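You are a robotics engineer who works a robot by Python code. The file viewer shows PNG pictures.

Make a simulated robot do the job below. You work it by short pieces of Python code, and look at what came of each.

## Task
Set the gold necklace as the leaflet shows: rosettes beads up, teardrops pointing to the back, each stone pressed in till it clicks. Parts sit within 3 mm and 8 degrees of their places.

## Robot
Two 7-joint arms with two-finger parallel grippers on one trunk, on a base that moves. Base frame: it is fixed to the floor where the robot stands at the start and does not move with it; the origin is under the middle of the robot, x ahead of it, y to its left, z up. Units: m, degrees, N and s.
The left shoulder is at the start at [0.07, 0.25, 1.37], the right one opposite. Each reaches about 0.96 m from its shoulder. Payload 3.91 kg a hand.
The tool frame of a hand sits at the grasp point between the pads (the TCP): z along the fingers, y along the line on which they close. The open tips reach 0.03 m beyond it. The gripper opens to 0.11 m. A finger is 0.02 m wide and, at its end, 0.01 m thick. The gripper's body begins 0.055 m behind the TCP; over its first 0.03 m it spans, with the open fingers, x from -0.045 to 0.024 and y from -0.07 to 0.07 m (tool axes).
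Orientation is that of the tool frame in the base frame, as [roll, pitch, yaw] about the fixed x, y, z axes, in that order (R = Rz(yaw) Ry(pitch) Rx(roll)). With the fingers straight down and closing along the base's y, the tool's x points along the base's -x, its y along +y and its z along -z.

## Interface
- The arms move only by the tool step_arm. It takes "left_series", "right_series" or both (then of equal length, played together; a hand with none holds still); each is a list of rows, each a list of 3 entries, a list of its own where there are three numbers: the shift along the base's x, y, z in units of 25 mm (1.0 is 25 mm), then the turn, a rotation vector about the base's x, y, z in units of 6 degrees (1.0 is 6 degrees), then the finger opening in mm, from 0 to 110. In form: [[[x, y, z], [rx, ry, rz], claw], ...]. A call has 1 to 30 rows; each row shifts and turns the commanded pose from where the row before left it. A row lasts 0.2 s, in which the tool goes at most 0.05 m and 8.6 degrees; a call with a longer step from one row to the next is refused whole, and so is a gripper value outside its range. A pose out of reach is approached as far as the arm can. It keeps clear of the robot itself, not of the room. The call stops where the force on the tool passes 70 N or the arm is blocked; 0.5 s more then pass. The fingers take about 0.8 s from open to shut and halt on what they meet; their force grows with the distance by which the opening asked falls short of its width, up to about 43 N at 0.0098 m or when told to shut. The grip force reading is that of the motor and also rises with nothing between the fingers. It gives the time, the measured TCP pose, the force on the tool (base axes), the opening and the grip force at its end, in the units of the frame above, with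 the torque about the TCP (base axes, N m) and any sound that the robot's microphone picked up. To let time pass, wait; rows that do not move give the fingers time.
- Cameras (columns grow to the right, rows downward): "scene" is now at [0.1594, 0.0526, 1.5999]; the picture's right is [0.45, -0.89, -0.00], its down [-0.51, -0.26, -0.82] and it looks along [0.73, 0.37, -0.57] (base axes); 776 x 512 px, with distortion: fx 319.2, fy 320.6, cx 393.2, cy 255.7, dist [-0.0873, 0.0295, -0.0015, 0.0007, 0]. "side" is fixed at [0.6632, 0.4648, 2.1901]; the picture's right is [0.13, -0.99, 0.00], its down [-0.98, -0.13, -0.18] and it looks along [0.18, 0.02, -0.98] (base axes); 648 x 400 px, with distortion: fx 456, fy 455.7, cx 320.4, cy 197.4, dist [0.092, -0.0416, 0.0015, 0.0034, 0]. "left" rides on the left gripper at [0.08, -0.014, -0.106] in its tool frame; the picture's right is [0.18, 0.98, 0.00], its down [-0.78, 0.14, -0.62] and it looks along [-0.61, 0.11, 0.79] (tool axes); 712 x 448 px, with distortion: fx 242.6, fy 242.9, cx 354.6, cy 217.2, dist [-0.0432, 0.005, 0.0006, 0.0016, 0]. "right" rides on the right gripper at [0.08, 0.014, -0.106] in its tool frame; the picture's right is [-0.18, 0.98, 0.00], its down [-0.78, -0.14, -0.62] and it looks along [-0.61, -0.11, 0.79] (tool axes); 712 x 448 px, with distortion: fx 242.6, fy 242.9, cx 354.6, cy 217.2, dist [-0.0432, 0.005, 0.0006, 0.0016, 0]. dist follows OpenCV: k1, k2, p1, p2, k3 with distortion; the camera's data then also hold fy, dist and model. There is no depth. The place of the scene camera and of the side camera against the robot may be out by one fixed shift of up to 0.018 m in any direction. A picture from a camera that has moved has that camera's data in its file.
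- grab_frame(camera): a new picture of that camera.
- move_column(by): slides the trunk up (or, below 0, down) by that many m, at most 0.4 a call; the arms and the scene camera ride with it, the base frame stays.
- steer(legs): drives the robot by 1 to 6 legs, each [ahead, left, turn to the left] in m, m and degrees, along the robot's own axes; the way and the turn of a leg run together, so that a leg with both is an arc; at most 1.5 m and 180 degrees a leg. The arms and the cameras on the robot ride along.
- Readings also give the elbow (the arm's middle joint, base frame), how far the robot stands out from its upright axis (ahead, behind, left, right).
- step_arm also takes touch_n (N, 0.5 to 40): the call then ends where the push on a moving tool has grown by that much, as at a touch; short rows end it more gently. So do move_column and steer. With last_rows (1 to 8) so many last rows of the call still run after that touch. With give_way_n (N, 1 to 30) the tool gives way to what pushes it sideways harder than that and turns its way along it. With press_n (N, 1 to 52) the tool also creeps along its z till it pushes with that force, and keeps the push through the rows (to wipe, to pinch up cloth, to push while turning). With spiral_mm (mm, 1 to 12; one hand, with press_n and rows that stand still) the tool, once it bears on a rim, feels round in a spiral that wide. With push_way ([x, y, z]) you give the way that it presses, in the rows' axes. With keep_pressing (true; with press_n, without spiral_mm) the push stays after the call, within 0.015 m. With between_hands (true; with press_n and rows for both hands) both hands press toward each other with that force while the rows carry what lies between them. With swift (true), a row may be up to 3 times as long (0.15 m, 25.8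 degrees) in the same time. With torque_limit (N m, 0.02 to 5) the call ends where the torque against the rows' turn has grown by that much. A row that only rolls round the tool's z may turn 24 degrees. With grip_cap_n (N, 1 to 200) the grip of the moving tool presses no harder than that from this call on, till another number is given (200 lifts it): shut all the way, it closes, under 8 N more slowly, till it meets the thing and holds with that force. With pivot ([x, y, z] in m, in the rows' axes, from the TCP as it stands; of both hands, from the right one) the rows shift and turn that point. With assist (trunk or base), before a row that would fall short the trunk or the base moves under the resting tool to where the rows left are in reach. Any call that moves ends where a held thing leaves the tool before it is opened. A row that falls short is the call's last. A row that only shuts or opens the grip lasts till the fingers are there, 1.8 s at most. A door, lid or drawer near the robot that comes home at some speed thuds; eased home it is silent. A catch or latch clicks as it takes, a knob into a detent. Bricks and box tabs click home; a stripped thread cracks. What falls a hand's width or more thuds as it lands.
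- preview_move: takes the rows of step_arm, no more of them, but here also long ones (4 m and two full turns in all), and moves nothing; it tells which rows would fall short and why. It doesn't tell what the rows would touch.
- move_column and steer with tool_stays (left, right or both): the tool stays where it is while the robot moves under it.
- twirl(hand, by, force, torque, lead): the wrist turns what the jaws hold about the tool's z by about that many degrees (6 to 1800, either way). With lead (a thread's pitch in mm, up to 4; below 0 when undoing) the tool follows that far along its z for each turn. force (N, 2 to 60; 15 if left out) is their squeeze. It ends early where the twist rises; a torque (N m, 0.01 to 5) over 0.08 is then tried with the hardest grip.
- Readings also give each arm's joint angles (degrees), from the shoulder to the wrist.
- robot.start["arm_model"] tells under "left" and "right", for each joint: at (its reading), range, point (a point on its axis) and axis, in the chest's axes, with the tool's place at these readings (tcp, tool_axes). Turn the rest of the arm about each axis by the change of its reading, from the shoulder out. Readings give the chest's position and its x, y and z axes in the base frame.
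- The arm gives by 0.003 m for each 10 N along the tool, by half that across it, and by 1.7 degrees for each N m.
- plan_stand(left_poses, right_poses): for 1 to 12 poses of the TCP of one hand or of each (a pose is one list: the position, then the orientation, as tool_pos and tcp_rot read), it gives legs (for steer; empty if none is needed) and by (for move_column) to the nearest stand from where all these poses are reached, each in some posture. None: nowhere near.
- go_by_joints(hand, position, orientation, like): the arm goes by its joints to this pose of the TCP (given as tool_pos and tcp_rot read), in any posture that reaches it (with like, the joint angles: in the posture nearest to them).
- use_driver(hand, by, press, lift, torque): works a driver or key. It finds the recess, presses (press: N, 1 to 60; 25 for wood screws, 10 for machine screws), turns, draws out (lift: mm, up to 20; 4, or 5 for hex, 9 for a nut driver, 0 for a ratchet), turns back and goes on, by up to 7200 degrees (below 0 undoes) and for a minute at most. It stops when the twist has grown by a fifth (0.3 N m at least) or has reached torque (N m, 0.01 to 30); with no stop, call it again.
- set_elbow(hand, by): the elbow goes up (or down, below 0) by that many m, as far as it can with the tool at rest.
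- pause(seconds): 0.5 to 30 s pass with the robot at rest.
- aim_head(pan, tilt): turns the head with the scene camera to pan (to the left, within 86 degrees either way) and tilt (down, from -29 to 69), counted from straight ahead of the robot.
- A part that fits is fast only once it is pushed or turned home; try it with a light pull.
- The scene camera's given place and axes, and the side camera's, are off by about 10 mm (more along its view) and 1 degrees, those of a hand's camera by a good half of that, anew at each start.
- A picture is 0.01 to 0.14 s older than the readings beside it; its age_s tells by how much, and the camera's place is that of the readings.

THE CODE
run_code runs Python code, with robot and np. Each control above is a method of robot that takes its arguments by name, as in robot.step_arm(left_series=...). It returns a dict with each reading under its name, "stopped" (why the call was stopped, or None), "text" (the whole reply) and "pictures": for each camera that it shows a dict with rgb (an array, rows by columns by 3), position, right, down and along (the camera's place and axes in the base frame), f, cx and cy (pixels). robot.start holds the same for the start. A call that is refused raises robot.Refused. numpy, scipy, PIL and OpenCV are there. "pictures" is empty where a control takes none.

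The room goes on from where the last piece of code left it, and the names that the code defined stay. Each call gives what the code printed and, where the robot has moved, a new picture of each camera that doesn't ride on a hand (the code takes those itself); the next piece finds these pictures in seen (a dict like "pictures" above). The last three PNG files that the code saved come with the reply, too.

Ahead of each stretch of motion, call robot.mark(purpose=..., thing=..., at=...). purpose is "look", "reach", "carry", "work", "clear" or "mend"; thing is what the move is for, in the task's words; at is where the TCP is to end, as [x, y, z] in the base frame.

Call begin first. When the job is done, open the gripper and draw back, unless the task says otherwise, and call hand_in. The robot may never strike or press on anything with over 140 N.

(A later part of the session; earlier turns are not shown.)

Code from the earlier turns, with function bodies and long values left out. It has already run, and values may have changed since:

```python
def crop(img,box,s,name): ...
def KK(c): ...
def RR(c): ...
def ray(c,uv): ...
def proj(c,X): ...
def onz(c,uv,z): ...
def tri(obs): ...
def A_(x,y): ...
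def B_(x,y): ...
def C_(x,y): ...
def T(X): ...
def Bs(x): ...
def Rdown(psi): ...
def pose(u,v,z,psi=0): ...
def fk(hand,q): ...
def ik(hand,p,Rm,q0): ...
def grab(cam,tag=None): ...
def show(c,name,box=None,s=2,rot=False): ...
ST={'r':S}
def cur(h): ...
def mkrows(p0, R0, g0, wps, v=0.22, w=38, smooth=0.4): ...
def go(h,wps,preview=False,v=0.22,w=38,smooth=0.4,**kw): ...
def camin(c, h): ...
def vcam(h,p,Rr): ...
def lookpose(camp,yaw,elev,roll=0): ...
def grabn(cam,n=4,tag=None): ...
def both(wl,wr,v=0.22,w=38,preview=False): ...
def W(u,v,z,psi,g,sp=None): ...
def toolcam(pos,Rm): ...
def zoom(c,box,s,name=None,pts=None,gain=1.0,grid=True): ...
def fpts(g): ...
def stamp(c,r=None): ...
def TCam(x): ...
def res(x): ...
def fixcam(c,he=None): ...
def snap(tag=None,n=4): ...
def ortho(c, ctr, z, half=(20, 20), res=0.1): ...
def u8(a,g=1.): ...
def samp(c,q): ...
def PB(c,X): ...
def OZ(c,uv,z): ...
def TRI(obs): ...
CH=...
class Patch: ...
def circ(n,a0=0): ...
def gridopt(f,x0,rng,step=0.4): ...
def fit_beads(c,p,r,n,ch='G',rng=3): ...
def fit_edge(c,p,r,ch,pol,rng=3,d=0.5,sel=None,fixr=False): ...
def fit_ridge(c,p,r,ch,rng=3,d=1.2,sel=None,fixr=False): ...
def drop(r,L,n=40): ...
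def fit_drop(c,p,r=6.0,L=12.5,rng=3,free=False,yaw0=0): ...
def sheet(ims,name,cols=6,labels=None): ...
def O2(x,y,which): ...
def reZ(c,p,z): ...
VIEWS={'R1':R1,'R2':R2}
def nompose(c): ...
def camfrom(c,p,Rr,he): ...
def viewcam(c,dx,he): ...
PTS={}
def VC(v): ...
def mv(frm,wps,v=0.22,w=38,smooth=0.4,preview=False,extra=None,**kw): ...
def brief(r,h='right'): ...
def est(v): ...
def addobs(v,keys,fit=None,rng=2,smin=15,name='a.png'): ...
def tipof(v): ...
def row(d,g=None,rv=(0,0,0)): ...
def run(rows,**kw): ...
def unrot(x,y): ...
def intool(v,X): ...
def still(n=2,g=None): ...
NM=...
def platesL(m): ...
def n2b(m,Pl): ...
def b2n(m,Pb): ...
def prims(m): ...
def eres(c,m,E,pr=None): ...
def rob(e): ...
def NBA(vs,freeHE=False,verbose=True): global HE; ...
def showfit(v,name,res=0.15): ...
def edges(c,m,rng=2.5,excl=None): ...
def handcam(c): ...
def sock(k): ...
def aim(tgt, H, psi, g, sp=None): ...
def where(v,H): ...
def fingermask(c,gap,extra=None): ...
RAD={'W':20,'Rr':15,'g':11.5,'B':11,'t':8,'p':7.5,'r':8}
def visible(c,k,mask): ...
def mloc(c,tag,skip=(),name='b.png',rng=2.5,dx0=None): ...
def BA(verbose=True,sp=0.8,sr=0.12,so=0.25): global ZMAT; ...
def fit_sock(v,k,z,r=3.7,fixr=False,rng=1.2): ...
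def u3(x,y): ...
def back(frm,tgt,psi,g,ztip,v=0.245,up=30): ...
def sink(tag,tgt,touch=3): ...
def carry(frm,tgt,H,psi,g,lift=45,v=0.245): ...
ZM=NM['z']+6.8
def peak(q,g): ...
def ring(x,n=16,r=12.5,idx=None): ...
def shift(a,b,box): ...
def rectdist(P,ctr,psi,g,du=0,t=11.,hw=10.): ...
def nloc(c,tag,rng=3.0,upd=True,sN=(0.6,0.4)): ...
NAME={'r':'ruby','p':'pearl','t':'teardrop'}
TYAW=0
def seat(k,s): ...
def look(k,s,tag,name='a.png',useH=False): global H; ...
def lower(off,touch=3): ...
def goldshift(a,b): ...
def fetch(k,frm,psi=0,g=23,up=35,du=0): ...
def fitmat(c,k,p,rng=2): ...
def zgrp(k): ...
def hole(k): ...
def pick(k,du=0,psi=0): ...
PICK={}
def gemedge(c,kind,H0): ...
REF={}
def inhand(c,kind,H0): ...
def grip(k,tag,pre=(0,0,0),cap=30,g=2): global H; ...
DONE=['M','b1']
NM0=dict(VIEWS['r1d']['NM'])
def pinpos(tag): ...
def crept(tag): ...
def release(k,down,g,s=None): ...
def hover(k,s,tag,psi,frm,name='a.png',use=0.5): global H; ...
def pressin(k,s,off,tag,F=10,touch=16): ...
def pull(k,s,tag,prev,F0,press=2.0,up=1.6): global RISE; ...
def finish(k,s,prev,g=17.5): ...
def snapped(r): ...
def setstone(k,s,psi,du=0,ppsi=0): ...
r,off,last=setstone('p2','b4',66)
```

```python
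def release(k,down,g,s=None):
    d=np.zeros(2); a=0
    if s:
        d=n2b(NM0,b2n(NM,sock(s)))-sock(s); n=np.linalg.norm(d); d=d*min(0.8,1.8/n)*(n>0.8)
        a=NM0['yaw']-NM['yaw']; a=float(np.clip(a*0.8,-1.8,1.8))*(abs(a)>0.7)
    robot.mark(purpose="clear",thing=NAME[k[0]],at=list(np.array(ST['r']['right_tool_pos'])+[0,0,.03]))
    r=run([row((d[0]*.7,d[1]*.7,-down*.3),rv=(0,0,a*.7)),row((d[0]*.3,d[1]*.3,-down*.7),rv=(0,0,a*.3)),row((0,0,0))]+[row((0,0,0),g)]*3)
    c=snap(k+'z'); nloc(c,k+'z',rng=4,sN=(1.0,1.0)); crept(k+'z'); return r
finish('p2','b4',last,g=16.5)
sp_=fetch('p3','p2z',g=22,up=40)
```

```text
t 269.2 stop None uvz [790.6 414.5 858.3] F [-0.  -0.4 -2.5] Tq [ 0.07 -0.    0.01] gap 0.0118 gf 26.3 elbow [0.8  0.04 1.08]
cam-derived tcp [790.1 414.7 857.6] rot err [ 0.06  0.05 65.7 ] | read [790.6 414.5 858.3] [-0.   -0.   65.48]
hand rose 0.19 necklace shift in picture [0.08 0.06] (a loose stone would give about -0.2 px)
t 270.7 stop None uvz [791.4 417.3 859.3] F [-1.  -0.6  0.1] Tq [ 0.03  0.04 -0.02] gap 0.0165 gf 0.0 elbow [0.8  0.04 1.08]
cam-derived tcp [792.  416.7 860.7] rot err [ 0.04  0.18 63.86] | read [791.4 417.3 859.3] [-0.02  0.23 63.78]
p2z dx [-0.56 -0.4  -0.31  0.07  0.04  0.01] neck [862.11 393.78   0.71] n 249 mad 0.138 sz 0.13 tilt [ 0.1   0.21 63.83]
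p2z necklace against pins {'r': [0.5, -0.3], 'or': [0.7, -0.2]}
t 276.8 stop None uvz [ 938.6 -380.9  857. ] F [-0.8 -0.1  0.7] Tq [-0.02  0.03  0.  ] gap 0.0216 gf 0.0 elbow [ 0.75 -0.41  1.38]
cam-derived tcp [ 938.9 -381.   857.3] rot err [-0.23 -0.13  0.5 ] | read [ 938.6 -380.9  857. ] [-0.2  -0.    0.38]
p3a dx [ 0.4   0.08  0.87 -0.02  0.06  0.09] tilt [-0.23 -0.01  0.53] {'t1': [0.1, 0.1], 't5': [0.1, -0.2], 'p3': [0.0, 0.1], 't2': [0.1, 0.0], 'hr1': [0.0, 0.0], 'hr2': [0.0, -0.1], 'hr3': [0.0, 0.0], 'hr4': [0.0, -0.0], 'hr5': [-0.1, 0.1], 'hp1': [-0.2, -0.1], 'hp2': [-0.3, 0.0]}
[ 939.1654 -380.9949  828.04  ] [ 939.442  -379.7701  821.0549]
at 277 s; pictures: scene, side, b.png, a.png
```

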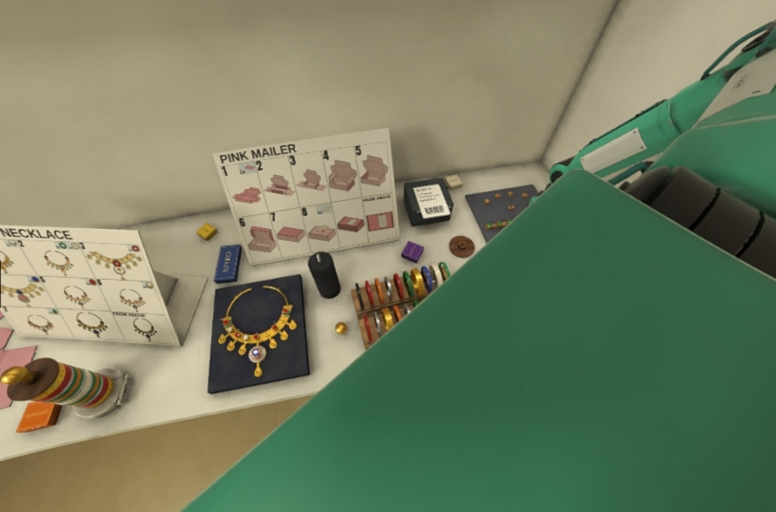

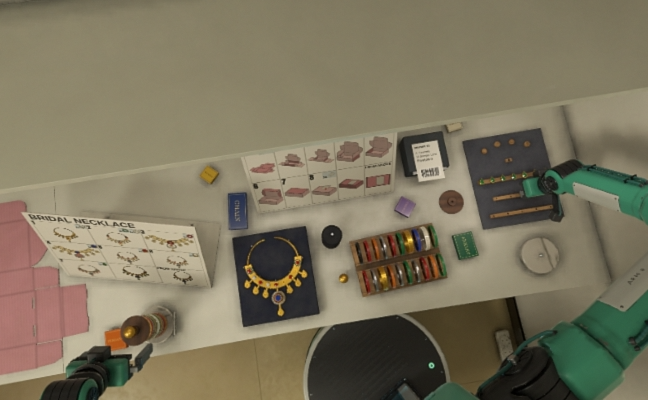

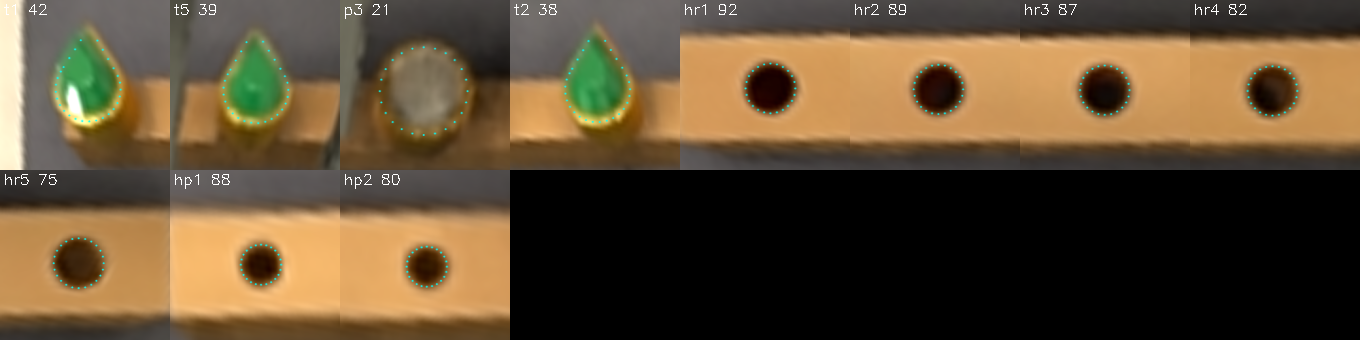

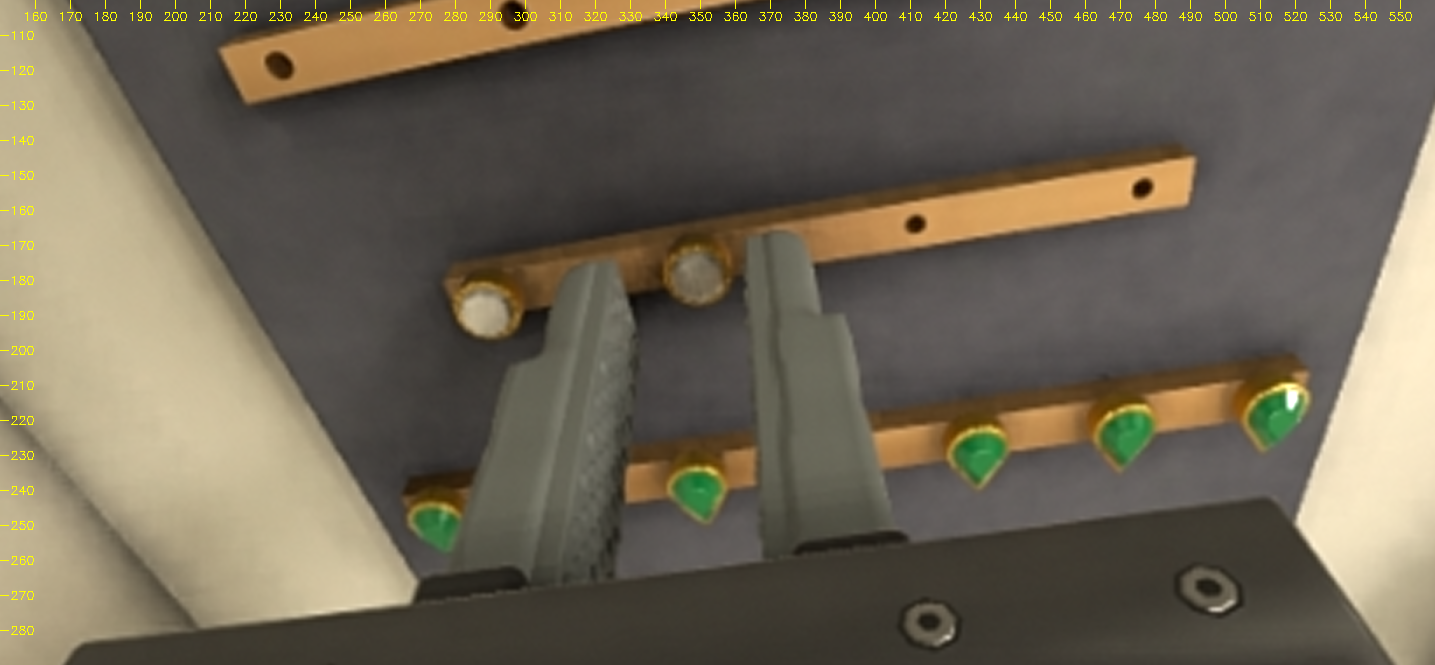

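```python
st=seat('p3','b6'); H0=np.array([0,0,4.5]); p=T(est('p3a')[0])*1000
for psi in (-64,):
    wp=[W(p[0],p[1],p[2]+45,0,2),W(870,-120,985,psi*.25,2),W(785,240,988,psi*.8,2),aim(st+[0,0,40],H0,psi,2),aim(st,H0,psi,2)]
    rows=mkrows(*est('p3a'),22,wp,0.245); print(len(rows),robot.preview_move(right_series=[[a,b,22] for a,b,c in rows[:30]])['text'])
print(VIEWS['r5d']['q'],VIEWS['r4d']['q'])
```

```text
21 every row is in reach
[ 37.2  16.  -67.3  89.   39.8 -90.9 117.8] [ 39.7  10.  -69.4  83.   40.  -90.4  94.3]
at 277 s; pictures: scene, side
```

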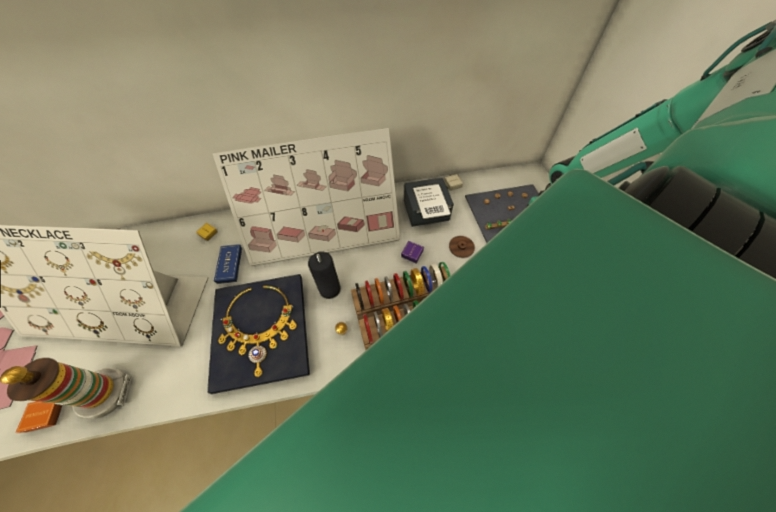

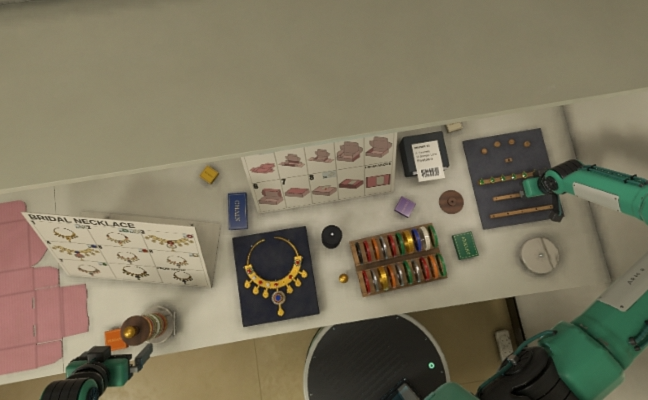

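```python
r,off,last=setstone('p3','b6',-63); print(r['right_joint angles'])
```

```text
sink [  0.24   1.09 -11.44]
t 278.4 stop None uvz [ 938.8 -379.4  846.5] F [-0.1 -0.3 -0.5] Tq [0.01 0.02 0.01] gap 0.0216 gf 0.1 elbow [ 0.76 -0.41  1.36]
cam-derived tcp [ 938.9 -379.3  846.8] rot err [-0.23 -0.05  0.63] | read [ 938.8 -379.4  846.5] [-0.2   0.1   0.38]
p3b dx [ 0.15  0.31  0.54 -0.   -0.03  0.03] tilt [-0.22 -0.01  0.53] {'p3': [0.2, -0.0], 'hr1': [0.0, 0.1], 'hr2': [0.1, -0.1], 'hr3': [0.1, 0.0], 'hr4': [-0.1, -0.0], 'hr5': [-0.0, 0.0], 'hp1': [-0.2, -0.1], 'hp2': [-0.3, 0.0]}
off at grip [-0.4   0.75  1.5 ]
t 279.6 stop None uvz [ 938.4 -380.   847. ] F [-0.3  0.2  1.6] Tq [ 0.01 -0.02 -0.03] gap 0.0116 gf 26.0 elbow [ 0.76 -0.41  1.36]
cam-derived tcp [ 938.7 -379.7  845.4] rot err [-0.14  0.13  0.59] | read [ 938.4 -380.   847. ] [-0.3   0.2   0.58]
p3c dx [ 0.61  0.26  0.25  0.03 -0.06 -0.06] tilt [-0.19  0.1   0.53] {'hr1': [0.0, 0.1], 'hr2': [0.0, -0.0], 'hr3': [0.1, 0.0], 'hr4': [-0.0, -0.1], 'hr5': [0.0, -0.0], 'hp1': [-0.2, -0.1], 'hp2': [-0.2, 0.0]}
tips [ 939.13 -379.67  816.43] H [0.28 0.   4.62]
t 285.9 stop None uvz [792.1 370.5 863.4] F [0.4 0.4 0.4] Tq [-0.03 -0.02  0.03] gap 0.0116 gf 26.0 elbow [ 0.77 -0.    1.05]
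cam-derived tcp [791.6 370.1 865.8] rot err [ -0.27  -0.24 -62.86] | read [792.1 370.5 863.4] [ -0.2   -0.12 -62.82]
p3d dx [-0.53  0.12 -0.21 -0.12  0.02  0.  ] neck [862.41 393.71   0.77] n 286 mad 0.146 sz 0.14 tilt [ -0.36  -0.23 -62.84]
H at grip [0.28 0.   4.62] seen [0.1  0.   4.62] 32 None
off [-0.17  0.41  7.14]
t 288.2 stop stopped in row 9 (right hand): the force on the tool changed by as much as was asked; the commanded pose now lies on the row's line, as far along as the tool got uvz [791.3 368.3 857.6] F [ 0.5 -0.6 -1.8] Tq [ 0.07  0.01 -0.02] gap 0.0115 gf 25.2 elbow [ 0.77 -0.    1.04]
   >> heard: snap
   >> stopped in row 9 (right hand): the force on the tool changed by as much as was asked; the commanded pose now lies on the row's line, as far along as the tool got
cam-derived tcp [792.6 369.7 857.6] rot err [ -0.12  -0.36 -62.95] | read [791.3 368.3 857.6] [ -0.11  -0.18 -62.82]
p3e dx [-0.15  0.49  0.02 -0.13  0.04  0.01] neck [862.49 393.44   0.77] n 272 mad 0.137 sz 0.14 tilt [ -0.26  -0.3  -62.87]
seen H [0.1  0.   4.62] 32 None off [ 0.28 -0.19  0.36]
SNAP True p3e
[33.1, 10.7, -61.5, 85.6, 33.5, -93.4, 151.5]
at 288 s; pictures: scene, side, b.png, a.png
```

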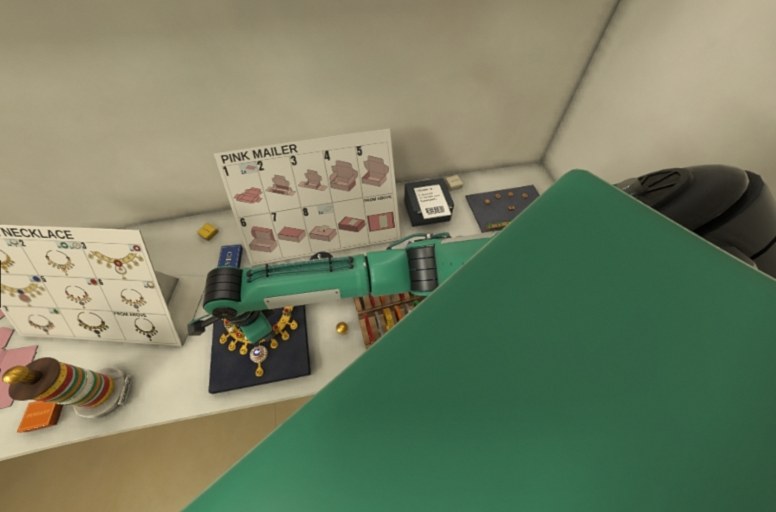

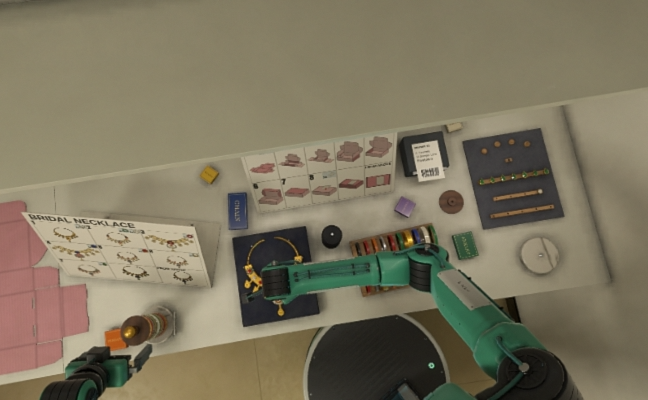

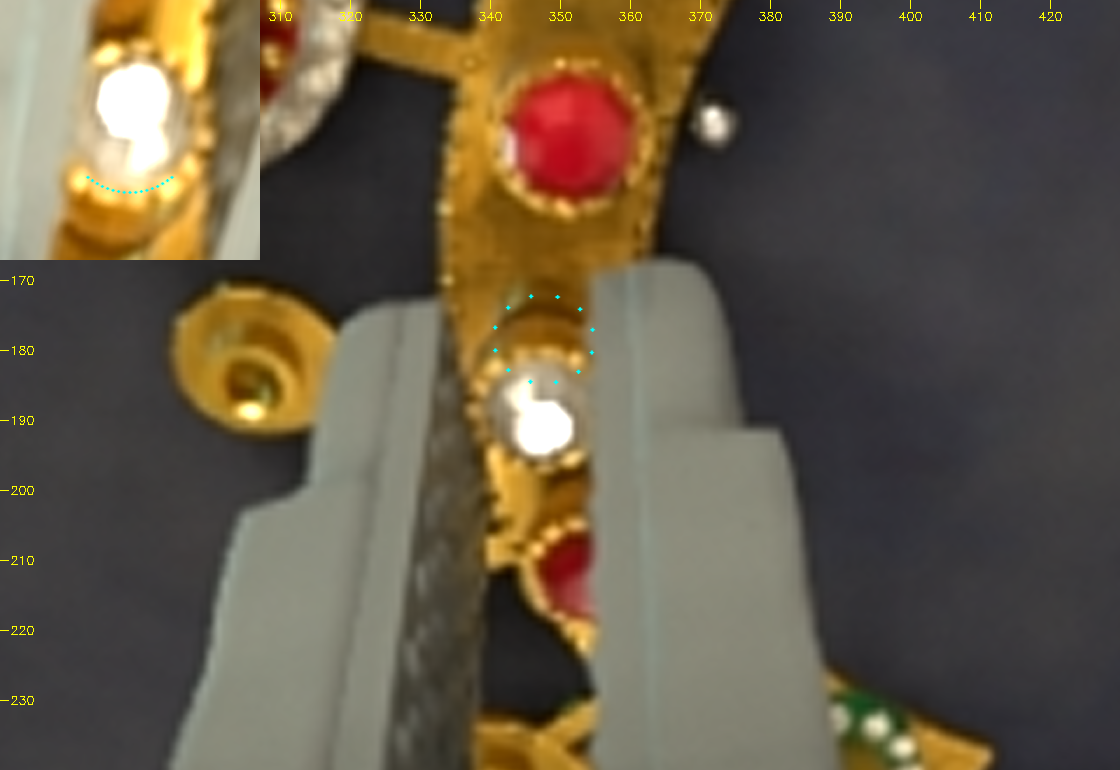

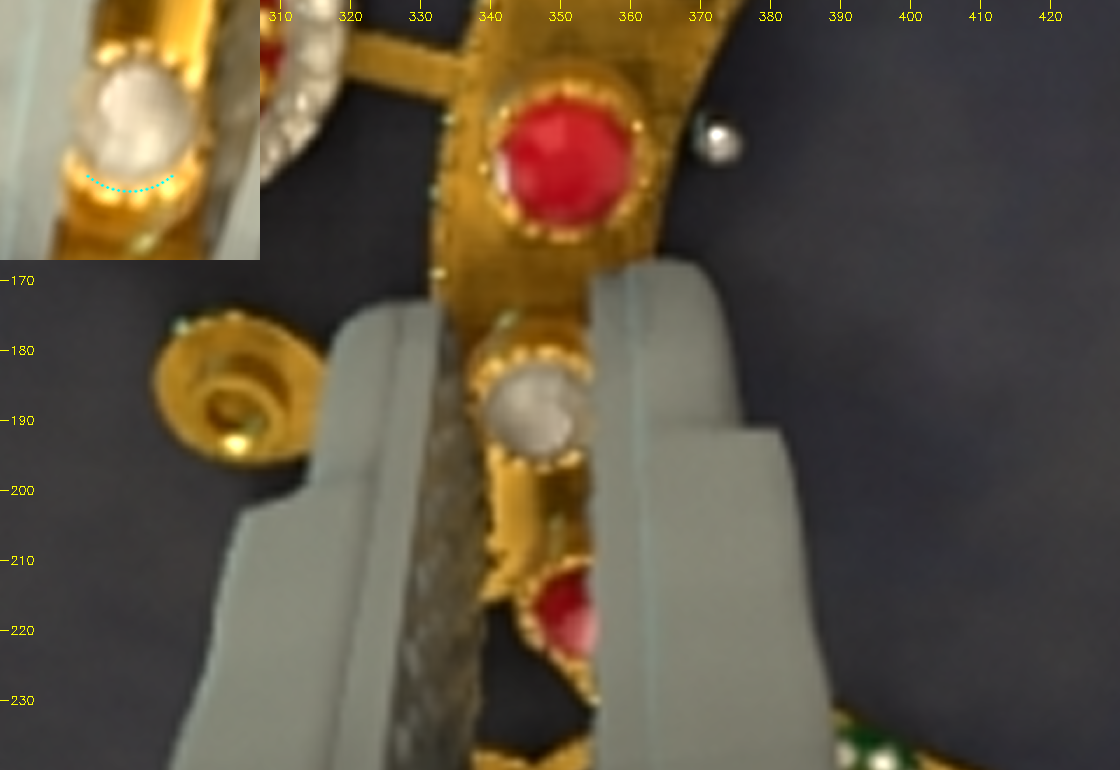

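```python
finish('p3','b6',last,g=16.5); sp_=fetch('p4','p3z',g=22,up=40)
```

```text
t 290.1 stop None uvz [790.9 369.8 857.8] F [-0.9 -0.  -1.8] Tq [ 0.   -0.03  0.07] gap 0.0115 gf 25.1 elbow [ 0.77 -0.    1.04]
cam-derived tcp [791.4 369.1 858.2] rot err [ -0.41  -0.22 -63.19] | read [790.9 369.8 857.8] [ -0.38  -0.01 -63.32]
hand rose 0.41 necklace shift in picture [0.05 0.01] (a loose stone would give about -0.3 px)
t 291.6 stop None uvz [790.5 370.3 858.2] F [ 0.5  0.2 -0.2] Tq [-0.01 -0.01  0.  ] gap 0.0162 gf 0.0 elbow [ 0.77 -0.    1.04]
cam-derived tcp [791.6 369.2 858.9] rot err [ -0.18  -0.19 -63.69] | read [790.5 370.3 858.2] [ -0.35  -0.16 -63.72]
p3z dx [ 0.38  0.03  0.12 -0.14  0.01  0.  ] neck [861.89 393.38   0.45] n 282 mad 0.145 sz 0.14 tilt [ -0.39  -0.25 -63.7 ]
p3z necklace against pins {'c': [-1.1, -1.0], 'l': [-1.8, -0.5]}
t 297.9 stop None uvz [ 940.6 -423.8  857.2] F [-0.3 -0.4 -0.5] Tq [ 0.01 -0.    0.  ] gap 0.0211 gf 0.0 elbow [ 0.76 -0.41  1.37]
cam-derived tcp [ 940.1 -422.   856.9] rot err [-0.06  0.33 -0.01] | read [ 940.6 -423.8  857.2] [-0.1   0.3  -0.02]
p4a dx [ 0.56  0.06  0.89 -0.03  0.08 -0.05] tilt [-0.11  0.4  -0.06] {'t1': [0.1, 0.1], 't3': [0.1, 0.1], 't4': [0.0, 0.0], 't2': [0.1, 0.1], 'hr1': [0.0, 0.0], 'hr2': [0.0, -0.1], 'hr3': [0.0, 0.0], 'hr4': [0.0, -0.0], 'hr5': [0.0, 0.0], 'hp1': [-0.3, -0.2], 'hp2': [-0.3, -0.1], 'hp3': [-0.3, 0.1]}
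[ 940.7175 -422.9216  827.9163] None
at 298 s; pictures: scene, side, b.png, a.png
```

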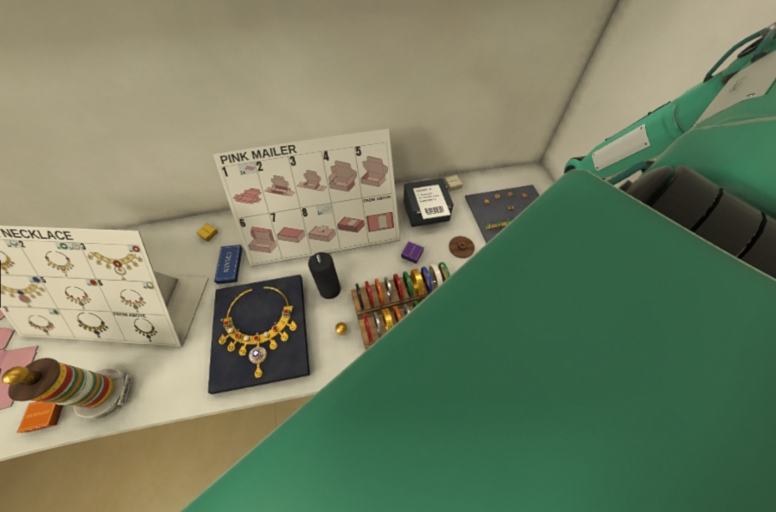

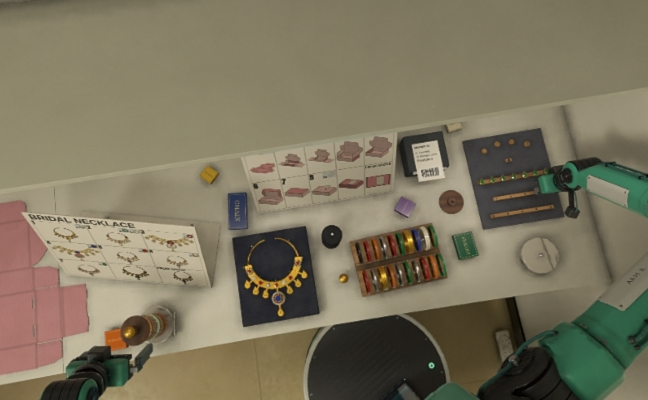

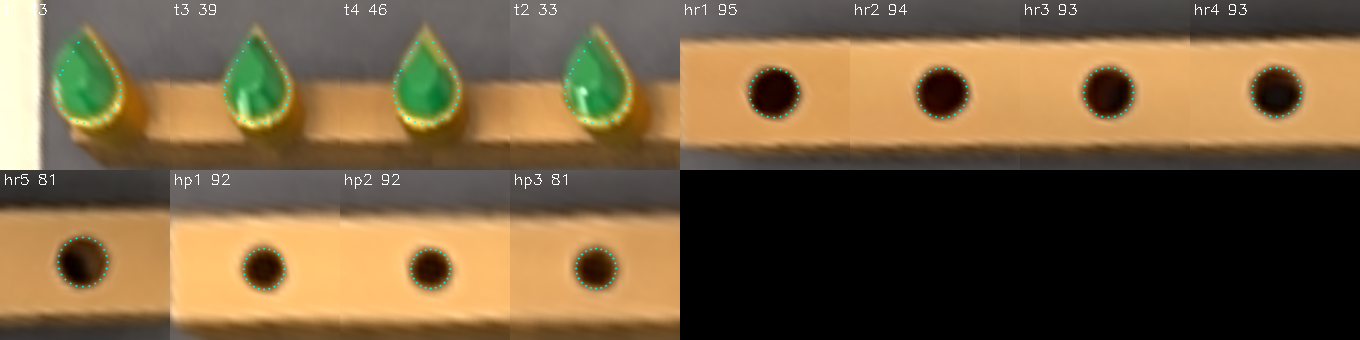

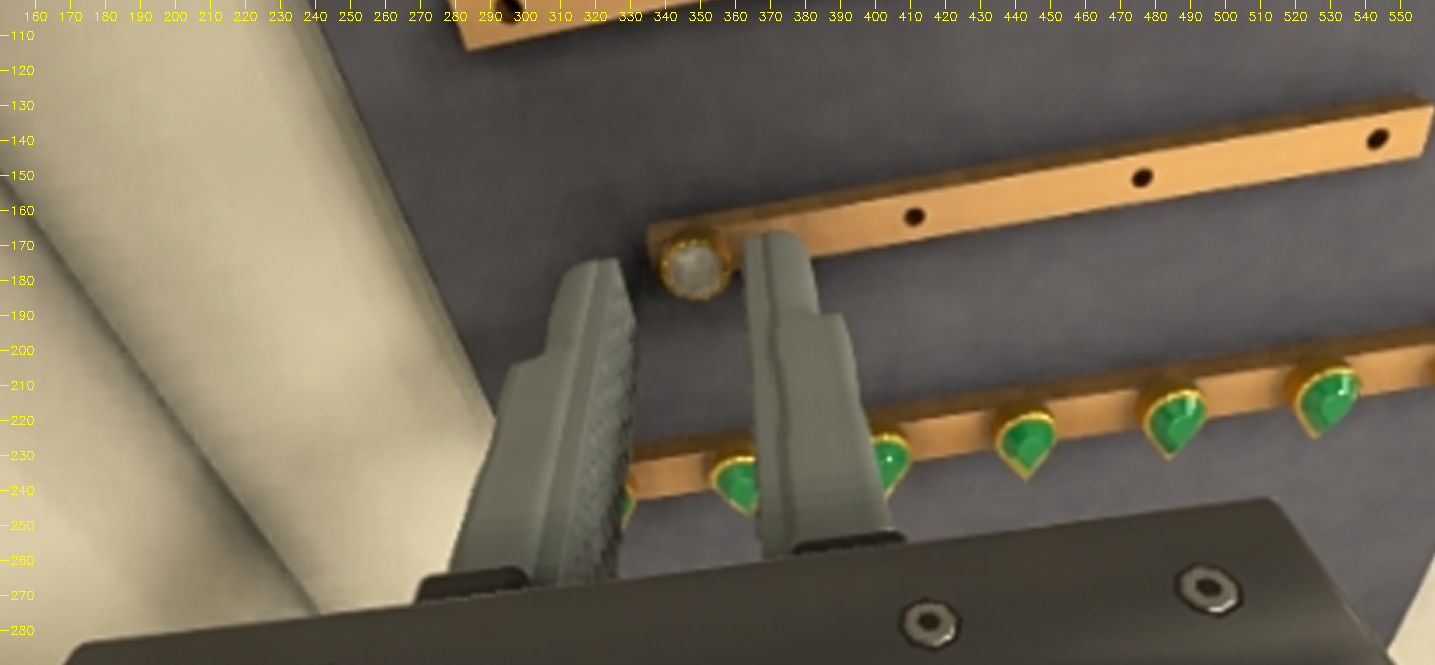

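```python
r,off,last=setstone('p4','b8',-35)
```

```text
sink [ -1.06   1.12 -11.32]
t 299.3 stop None uvz [ 939.2 -421.6  846.8] F [-0.6  0.2  0. ] Tq [ 0.01 -0.01 -0.01] gap 0.0211 gf 0.0 elbow [ 0.76 -0.41  1.36]
cam-derived tcp [ 939.4 -419.6  846.3] rot err [-0.09  0.38 -0.03] | read [ 939.2 -421.6  846.8] [-0.1   0.3  -0.02]
p4b dx [-0.35 -0.22  0.01 -0.01  0.03 -0.05] tilt [-0.11  0.37 -0.07] {'t1': [0.2, 0.2], 'p4': [0.2, -0.1], 'hr1': [0.0, 0.0], 'hr2': [0.0, -0.0], 'hr3': [0.0, 0.0], 'hr4': [0.0, -0.0], 'hr5': [-0.0, -0.0], 'hp1': [-0.2, -0.2], 'hp2': [-0.3, -0.0], 'hp3': [-0.3, 0.1]}
off at grip [-0.91  0.91  0.85]
t 300.7 stop None uvz [ 938.3 -421.8  845.7] F [-0.3 -0.1  0.3] Tq [-0.04  0.02  0.  ] gap 0.0113 gf 24.4 elbow [ 0.76 -0.41  1.36]
cam-derived tcp [ 939.1 -421.8  845.3] rot err [-0.12  0.6  -0.01] | read [ 938.3 -421.8  845.7] [-0.2   0.6  -0.11]
p4c dx [ 0.22  0.09  1.35  0.   -0.02  0.01] tilt [-0.15  0.59 -0.05] {'t1': [0.1, 0.1], 'hr1': [0.1, 0.1], 'hr2': [0.0, -0.0], 'hr3': [0.1, 0.0], 'hr4': [0.0, 0.0], 'hr5': [-0.0, -0.1], 'hp1': [-0.2, -0.2], 'hp2': [-0.3, -0.1], 'hp3': [-0.3, 0.1]}
tips [ 938.61 -421.75  816.85] H [1.05 0.   4.2 ]
t 306.8 stop None uvz [817.7 332.1 865.5] F [0.  0.1 0. ] Tq [0.01 0.01 0.04] gap 0.0113 gf 24.4 elbow [ 0.81 -0.04  1.07]
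cam-derived tcp [817.1 333.5 865.2] rot err [  0.19  -0.32 -34.88] | read [817.7 332.1 865.5] [  0.23  -0.29 -34.92]
p4d dx [ 0.45  0.47 -0.02 -0.18  0.04 -0.  ] neck [861.64 393.12   0.46] n 252 mad 0.115 sz 0.17 tilt [  0.03  -0.32 -34.9 ]
H at grip [1.05 0.   4.2 ] seen [0.18 0.   4.2 ] 32 None
off [0.34 0.69 7.66]
t 309.2 stop stopped in row 9 (right hand): the force on the tool changed by as much as was asked; the commanded pose now lies on the row's line, as far along as the tool got uvz [817.3 332.5 859.6] F [ 0.6 -0.6 -1.1] Tq [0.01 0.02 0.02] gap 0.0113 gf 23.7 elbow [ 0.8  -0.04  1.06]
   >> heard: snap
   >> stopped in row 9 (right hand): the force on the tool changed by as much as was asked; the commanded pose now lies on the row's line, as far along as the tool got
cam-derived tcp [817.8 333.3 859.2] rot err [  0.07  -0.3  -34.95] | read [817.3 332.5 859.6] [  0.23  -0.29 -34.92]
p4e dx [ 0.19 -0.23 -0.97 -0.19  0.05 -0.01] neck [861.54 393.25   0.48] n 245 mad 0.114 sz 0.16 tilt [ -0.05  -0.3  -34.94]
seen H [0.27 0.   4.2 ] 33 None off [ 0.32 -0.1   0.77]
SNAP True p4e
at 309 s; pictures: scene, side, b.png, a.png
```

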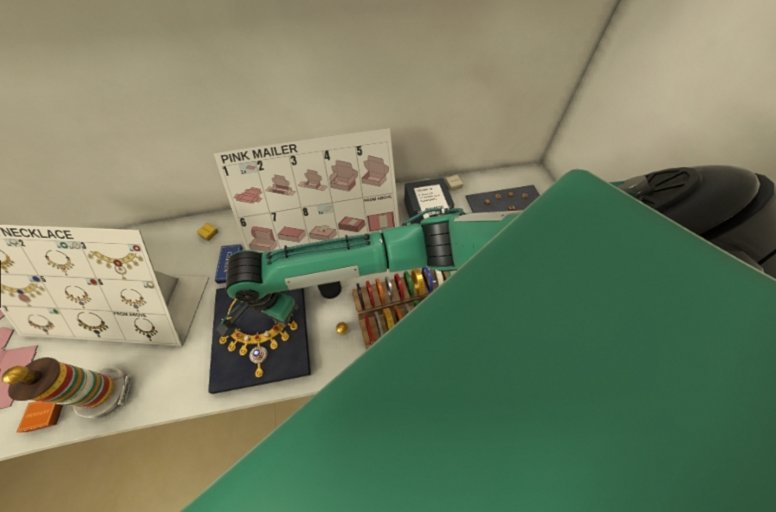

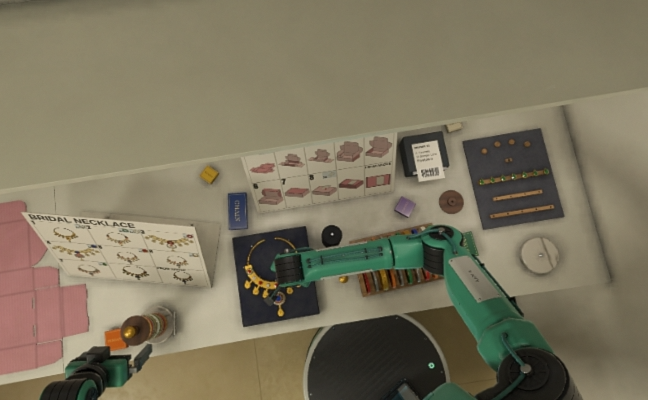

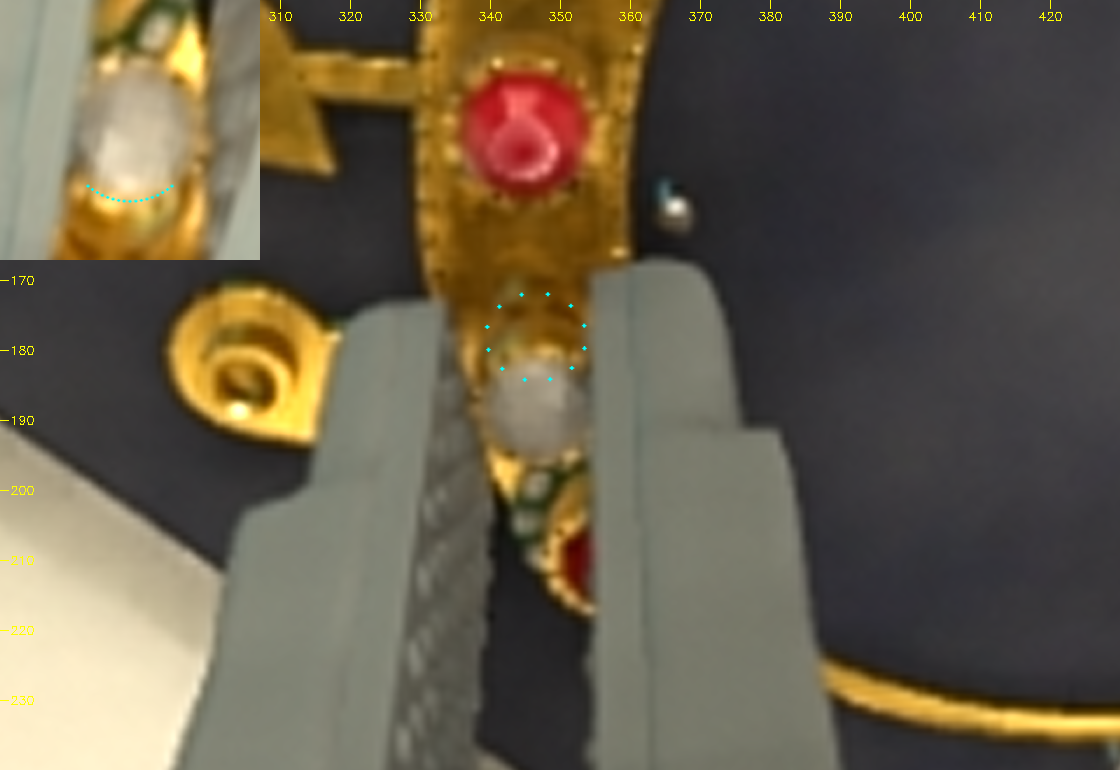

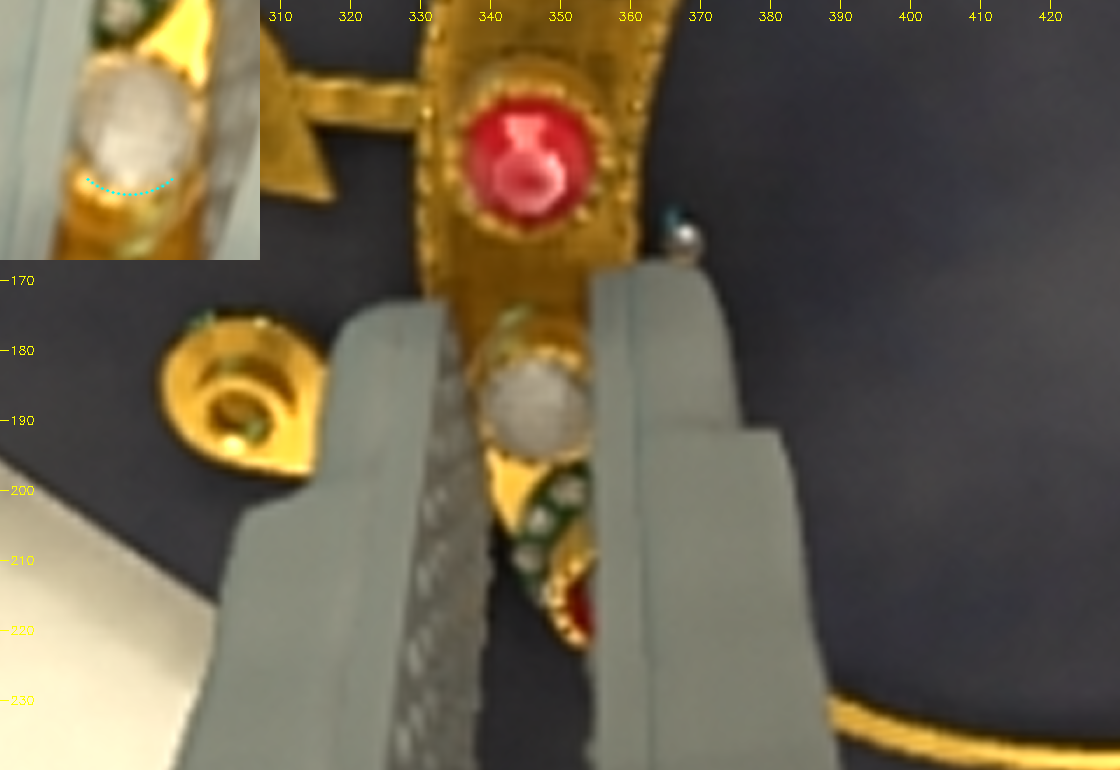

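```python
import inspect
print(NM, NM0)
print({k:v for k,v in PTS.items() if k.startswith('t')})
for s in ['d1','d2','d3','d4','d5','d6','d7','b1','b2','b3','b4','b5','b6','b7','b8','b9','M']:
    try: print(s, sock(s))
    except Exception as e: print(s,e)
```

```text
{'cu': np.float64(861.5376032490125), 'cv': np.float64(393.248357857179), 'yaw': np.float64(0.48076102738256243), 'z': 822.6156149541307, 'Ri': 64.90691989173774, 'Ro': 84.74729795738448, 'Rp': 103.74319466821723, 'a1': 54.023989091408815, 'a2': 37.037996820956934, 'a3': 20.032135464310436, 'Rm': 112.5631116973632, 'R4': 154.5007215673548, 'rp': 8.286360238234785, 'rm': 19.04105497357959, 'L': 15.594267581528008, 'ae': 85.86672265990043} {'cu': 862.51, 'cv': 393.68, 'yaw': 0.06, 'z': 822.6156149541307, 'Ri': 64.90691989173774, 'Ro': 84.74729795738448, 'Rp': 103.74319466821723, 'a1': 54.023989091408815, 'a2': 37.037996820956934, 'a3': 20.032135464310436, 'Rm': 112.5631116973632, 'R4': 154.5007215673548, 'rp': 8.286360238234785, 'rm': 19.04105497357959, 'L': 15.594267581528008, 'ae': 85.86672265990043}
{'t1': array([ 993.5816, -262.0612,  820.6393]), 't3': array([ 994.0392, -326.2744,  820.6393]), 't4': array([ 994.259 , -358.3003,  820.6393]), 't5': array([ 994.4906, -390.3205,  820.6393]), 't6': array([ 994.6723, -422.2517,  820.6393]), 't2': array([ 993.8293, -294.2163,  820.6393]), 't7': array([ 994.852 , -454.0561,  820.6393])}
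d1 [799.8917 476.6896]
d2 [778.2046 455.0405]
d3 [763.7761 427.9662]
d4 [707.0423 391.952 ]
d5 [764.3724 356.8949]
d6 [779.2533 330.0666]
d7 [801.3006 308.7844]
b1 [837.8184 464.2166]
b2 [817.0489 453.4136]
b3 [800.6343 436.7211]
b4 [790.1813 415.7733]
b5 [786.7131 392.6205]
b6 [790.5693 369.5292]
b7 [801.3724 348.7597]
b8 [818.0648 332.345 ]
b9 [839.0127 321.892 ]
M [748.9785 392.3039]
at 309 s; pictures: none, as the robot has not moved
```

```python
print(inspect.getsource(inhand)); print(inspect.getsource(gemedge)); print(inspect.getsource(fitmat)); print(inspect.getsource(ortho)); print(RAD, REF, CH.keys()); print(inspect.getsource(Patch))
print(list(VIEWS.keys()))
print(np.array(PICK.items()) )
```

```text
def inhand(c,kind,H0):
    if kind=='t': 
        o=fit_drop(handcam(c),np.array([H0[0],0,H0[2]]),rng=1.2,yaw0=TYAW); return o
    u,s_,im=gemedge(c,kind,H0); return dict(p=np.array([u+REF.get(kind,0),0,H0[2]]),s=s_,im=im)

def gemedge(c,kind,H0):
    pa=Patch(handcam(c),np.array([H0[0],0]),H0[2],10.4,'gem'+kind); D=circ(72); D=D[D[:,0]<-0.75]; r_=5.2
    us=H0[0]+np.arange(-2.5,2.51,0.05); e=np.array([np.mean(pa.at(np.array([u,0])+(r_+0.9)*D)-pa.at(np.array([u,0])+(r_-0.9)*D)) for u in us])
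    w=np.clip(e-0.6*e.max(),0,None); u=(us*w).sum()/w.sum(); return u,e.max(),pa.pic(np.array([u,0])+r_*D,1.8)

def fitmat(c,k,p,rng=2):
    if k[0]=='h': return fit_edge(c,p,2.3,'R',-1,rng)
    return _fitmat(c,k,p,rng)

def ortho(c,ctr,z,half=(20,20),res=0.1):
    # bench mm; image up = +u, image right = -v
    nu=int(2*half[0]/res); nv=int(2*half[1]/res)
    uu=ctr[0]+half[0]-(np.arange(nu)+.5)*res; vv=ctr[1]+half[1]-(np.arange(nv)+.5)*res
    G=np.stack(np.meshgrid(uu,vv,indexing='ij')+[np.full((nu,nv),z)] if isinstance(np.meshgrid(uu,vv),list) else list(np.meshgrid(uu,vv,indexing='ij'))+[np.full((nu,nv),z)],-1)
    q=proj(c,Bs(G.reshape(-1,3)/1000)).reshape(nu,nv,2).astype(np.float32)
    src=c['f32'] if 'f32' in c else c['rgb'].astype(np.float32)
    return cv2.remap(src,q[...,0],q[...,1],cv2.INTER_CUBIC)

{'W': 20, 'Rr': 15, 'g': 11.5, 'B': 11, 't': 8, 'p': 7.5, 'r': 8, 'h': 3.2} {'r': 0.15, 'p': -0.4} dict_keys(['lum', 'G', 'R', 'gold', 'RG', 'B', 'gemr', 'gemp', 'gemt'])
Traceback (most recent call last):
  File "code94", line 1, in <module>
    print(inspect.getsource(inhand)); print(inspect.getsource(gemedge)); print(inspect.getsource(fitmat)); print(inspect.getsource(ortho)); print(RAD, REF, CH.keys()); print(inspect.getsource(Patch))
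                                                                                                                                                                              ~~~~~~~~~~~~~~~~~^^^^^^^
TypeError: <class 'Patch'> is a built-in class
at 309 s; pictures: none, as the robot has not moved
```

```python
def outline(k,r): return sock(k)+r*circ(72)
def dropout(s,r=7.0,L=13.0):
    Pp,_=drop(r,L); Pp=np.vstack([Pp,[L,0]]); a=np.radians(NM['yaw']); return sock(s)+Pp@np.array([[np.cos(a),np.sin(a)],[-np.sin(a),np.cos(a)]])
OB={k:outline(k,6.3 if int(k[1]) %2==0 else 7.0) for k in ['b%d'%i for i in range(1,10)]}
OB['g1']=outline('b1',11.5); OB['g9']=outline('b9',11.5); OB['Mw']=outline('M',18.5); OB['Mr']=outline('M',14.5)
for s in ['d1','d2','d3','d4']:
    for psi in (-30,-20,-10,0,10,20,30):
        for du in (0,3,6):
            o=dict(OB); o.update({q:dropout(q) for q in ['d1','d2','d3','d4','d5','d6','d7'] if q!=s})
            d={k:rectdist(P_,sock(s),psi,17,du=-du*-1) for k,P_ in o.items()}
            print(s,psi,du,{k:round(float(v),1) for k,v in d.items() if v<4})
print(list(VIEWS.keys()))
```

```text
d1 -30 0 {'d2': 3.1}
d1 -30 3 {'d2': 3.1}
d1 -30 6 {'d2': 3.1}
d1 -20 0 {'d2': 1.7}
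d1 -20 3 {'d2': 1.3}
d1 -20 6 {'d2': 1.3}
d1 -10 0 {'d2': 1.2}
d1 -10 3 {'d2': -0.1}
d1 -10 6 {'d2': -0.9}
d1 0 0 {'b2': 1.8, 'd2': 1.0}
d1 0 3 {'d2': -0.3}
d1 0 6 {'d2': -1.5}
d1 10 0 {'b2': 0.7, 'd2': 2.3}
d1 10 3 {'b2': 2.4, 'd2': 0.2}
d1 10 6 {'d2': -1.3}
d1 20 0 {'b2': 1.9}
d1 20 3 {'b2': 2.0, 'd2': 2.5}
d1 20 6 {'b2': 2.9, 'd2': -0.5}
d1 30 0 {'b2': 2.9}
d1 30 3 {'b2': 2.9}
d1 30 6 {'b2': 2.9, 'd2': 2.3}
d2 -30 0 {'d1': 3.1}
d2 -30 3 {'d1': 3.1}
d2 -30 6 {'d1': 3.9}
d2 -20 0 {'d1': 1.8, 'd3': 3.9}
d2 -20 3 {'d1': 3.2, 'd3': 3.9}
d2 -20 6 {'d3': 3.9}
d2 -10 0 {'d1': 2.5, 'd3': 2.7}
d2 -10 3 {'d3': 2.7}
d2 -10 6 {'d3': 2.7}
d2 0 0 {'d3': 1.8}
d2 0 3 {'d3': 0.8}
d2 0 6 {'d3': 0.6}
d2 10 0 {'b3': 2.2, 'd3': 2.4}
d2 10 3 {'d3': 0.5}
d2 10 6 {'d3': -1.0}
d2 20 0 {'b3': 0.3, 'd3': 3.8}
d2 20 3 {'b3': 2.5, 'd3': 1.4}
d2 20 6 {'d3': -0.7}
d2 30 0 {'b3': 0.6}
d2 30 3 {'b3': 1.3, 'd3': 3.0}
d2 30 6 {'b3': 2.8, 'd3': 0.3}
d3 -30 0 {'Mw': 0.3}
d3 -30 3 {'Mw': 0.3}
d3 -30 6 {'Mw': 0.4}
d3 -20 0 {'Mw': 0.6, 'd2': 3.9}
d3 -20 3 {'Mw': 0.6, 'd2': 3.9}
d3 -20 6 {'Mw': 0.6, 'd2': 3.9}
d3 -10 0 {'Mw': -0.3, 'Mr': 3.7, 'd2': 2.7}
d3 -10 3 {'Mw': -0.3, 'Mr': 3.7, 'd2': 3.0}
d3 -10 6 {'Mw': -0.3, 'Mr': 3.7}
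d3 0 0 {'Mw': -1.2, 'Mr': 2.4, 'd2': 1.8}
d3 0 3 {'Mw': -1.7, 'Mr': 1.8, 'd2': 3.6}
d3 0 6 {'Mw': -2.3, 'Mr': 1.7}
d3 10 0 {'Mw': -1.1, 'Mr': 2.4, 'd2': 3.1}
d3 10 3 {'Mw': -2.1, 'Mr': 0.7}
d3 10 6 {'Mw': -3.1, 'Mr': -0.2}
d3 20 0 {'Mw': 0.1, 'Mr': 3.9}
d3 20 3 {'Mw': -1.7, 'Mr': 1.4}
d3 20 6 {'Mw': -3.0, 'Mr': -0.4}
d3 30 0 {'b4': 1.7, 'Mw': 2.5}
d3 30 3 {'Mw': -0.2, 'Mr': 3.6}
d3 30 6 {'Mw': -2.3, 'Mr': 0.7}
d4 -30 0 {}
d4 -30 3 {}
d4 -30 6 {}
d4 -20 0 {}
d4 -20 3 {}
d4 -20 6 {}
d4 -10 0 {}
d4 -10 3 {}
d4 -10 6 {}
d4 0 0 {}
d4 0 3 {}
d4 0 6 {}
d4 10 0 {}
d4 10 3 {}
d4 10 6 {}
d4 20 0 {}
d4 20 3 {}
d4 20 6 {}
d4 30 0 {}
d4 30 3 {}
d4 30 6 {}
['R1', 'R2', 'R3', 'R4', 'R5', 'N1', 'R0', 'N2', 'N3', 'N4', 'G2a', 'G2b', 'G2c', 'G2d', 'G2e', 'G2f', 'G1a', 'G1b', 'G1c', 'G1d', 'G1e', 'G1f', 'G1g', 'Ra', 'Rb', 'Rc', 'Rd', 'Re', 'Rf', 'Rg', 'Ba', 'Bb', 'Bc', 'Bd', 'Be', 'Bf', 'Bg', 'Bh', 'Bi', 'r1a', 'r1b', 'r1c', 'r1d', 'r1e', 'r1f', 'r1z', 'r2a', 'r2b', 'r2c', 'r2d', 'r2e', 'r2f', 'r2z', 'r3a', 'r3b', 'r3c', 'r3d', 'r3e', 'r3g', 'r3f', 'r3z', 'r4a', 'r4b', 'r4c', 'r4d', 'r4e', 'r4f', 'r4z', 'r5a', 'r5b', 'r5c', 'r5d', 'r5e', 'r5f', 'r5z', 'p1a', 'p1b', 'p1c', 'p1d', 'p1e', 'p1g', 'p1f', 'p1z', 'p2a', 'p2b', 'p2c', 'p2d', 'p2e', 'p2g', 'p2f', 'p2z', 'p3a', 'p3b', 'p3c', 'p3d', 'p3e', 'p3f', 'p3z', 'p4a', 'p4b', 'p4c', 'p4d', 'p4e']
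at 309 s; pictures: none, as the robot has not moved
```

```python
print(ZMAT,ZM,TYAW)
finish('p4','b8',last,g=16.5); sp_=fetch('t1','p4z',g=22,up=40)
```

```text
807.6446949329769 829.4156149541307 0
t 310.8 stop None uvz [817.3 331.4 860.7] F [-0.3 -0.5 -2.7] Tq [-0.04 -0.01  0.02] gap 0.0113 gf 24.1 elbow [ 0.8  -0.04  1.06]
cam-derived tcp [818.1 332.8 860.4] rot err [  0.04  -0.41 -34.88] | read [817.3 331.4 860.7] [  0.1   -0.35 -34.92]
hand rose 1.13 necklace shift in picture [0.03 0.  ] (a loose stone would give about -0.9 px)
t 312.1 stop None uvz [818.8 333.  859.4] F [-0.7  0.5 -0.8] Tq [0.   0.01 0.01] gap 0.0163 gf 0.1 elbow [ 0.8  -0.04  1.07]
cam-derived tcp [819.3 333.6 858.8] rot err [  0.1   -0.28 -34.97] | read [818.8 333.  859.4] [  0.13  -0.25 -34.92]
p4z dx [-0.2  -0.28 -0.15 -0.18  0.06 -0.01] neck [861.85 393.68   0.94] n 236 mad 0.129 sz 0.17 tilt [ -0.08  -0.26 -34.95]
p4z necklace against pins {'c': [-0.4, -0.6], 'l': [-1.3, -0.4], 'ol': [-2.1, 0.1], 'or': [-3.1, -4.5]}
t 317.6 stop None uvz [ 991.2 -262.3  858. ] F [-0.7 -0.5  0. ] Tq [ 0.01 -0.    0.01] gap 0.0217 gf 0.1 elbow [ 0.77 -0.4   1.32]
cam-derived tcp [ 992.  -262.8  859.1] rot err [ 0.12 -0.05 -0.2 ] | read [ 991.2 -262.3  858. ] [ 0.1  -0.   -0.12]
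t1a dx [ 1.12 -0.05  0.23 -0.04  0.12  0.08] tilt [ 0.07  0.1  -0.08] {'t1': [0.1, -0.2], 't3': [0.1, -0.1], 't4': [0.1, -0.1], 't5': [0.1, -0.2], 't6': [0.2, -0.1], 't7': [0.0, -0.1], 'hr3': [0.0, -0.0], 'hr4': [-0.0, 0.0], 'hp1': [-0.2, 0.1], 'hp2': [-0.2, 0.2], 'hp3': [-0.1, 0.5], 'hp4': [-0.0, 0.6]}
[ 992.6601 -262.5819  828.806 ] [ 993.6403 -262.2984  820.6393]
at 318 s; pictures: scene, side, b.png, a.png
```

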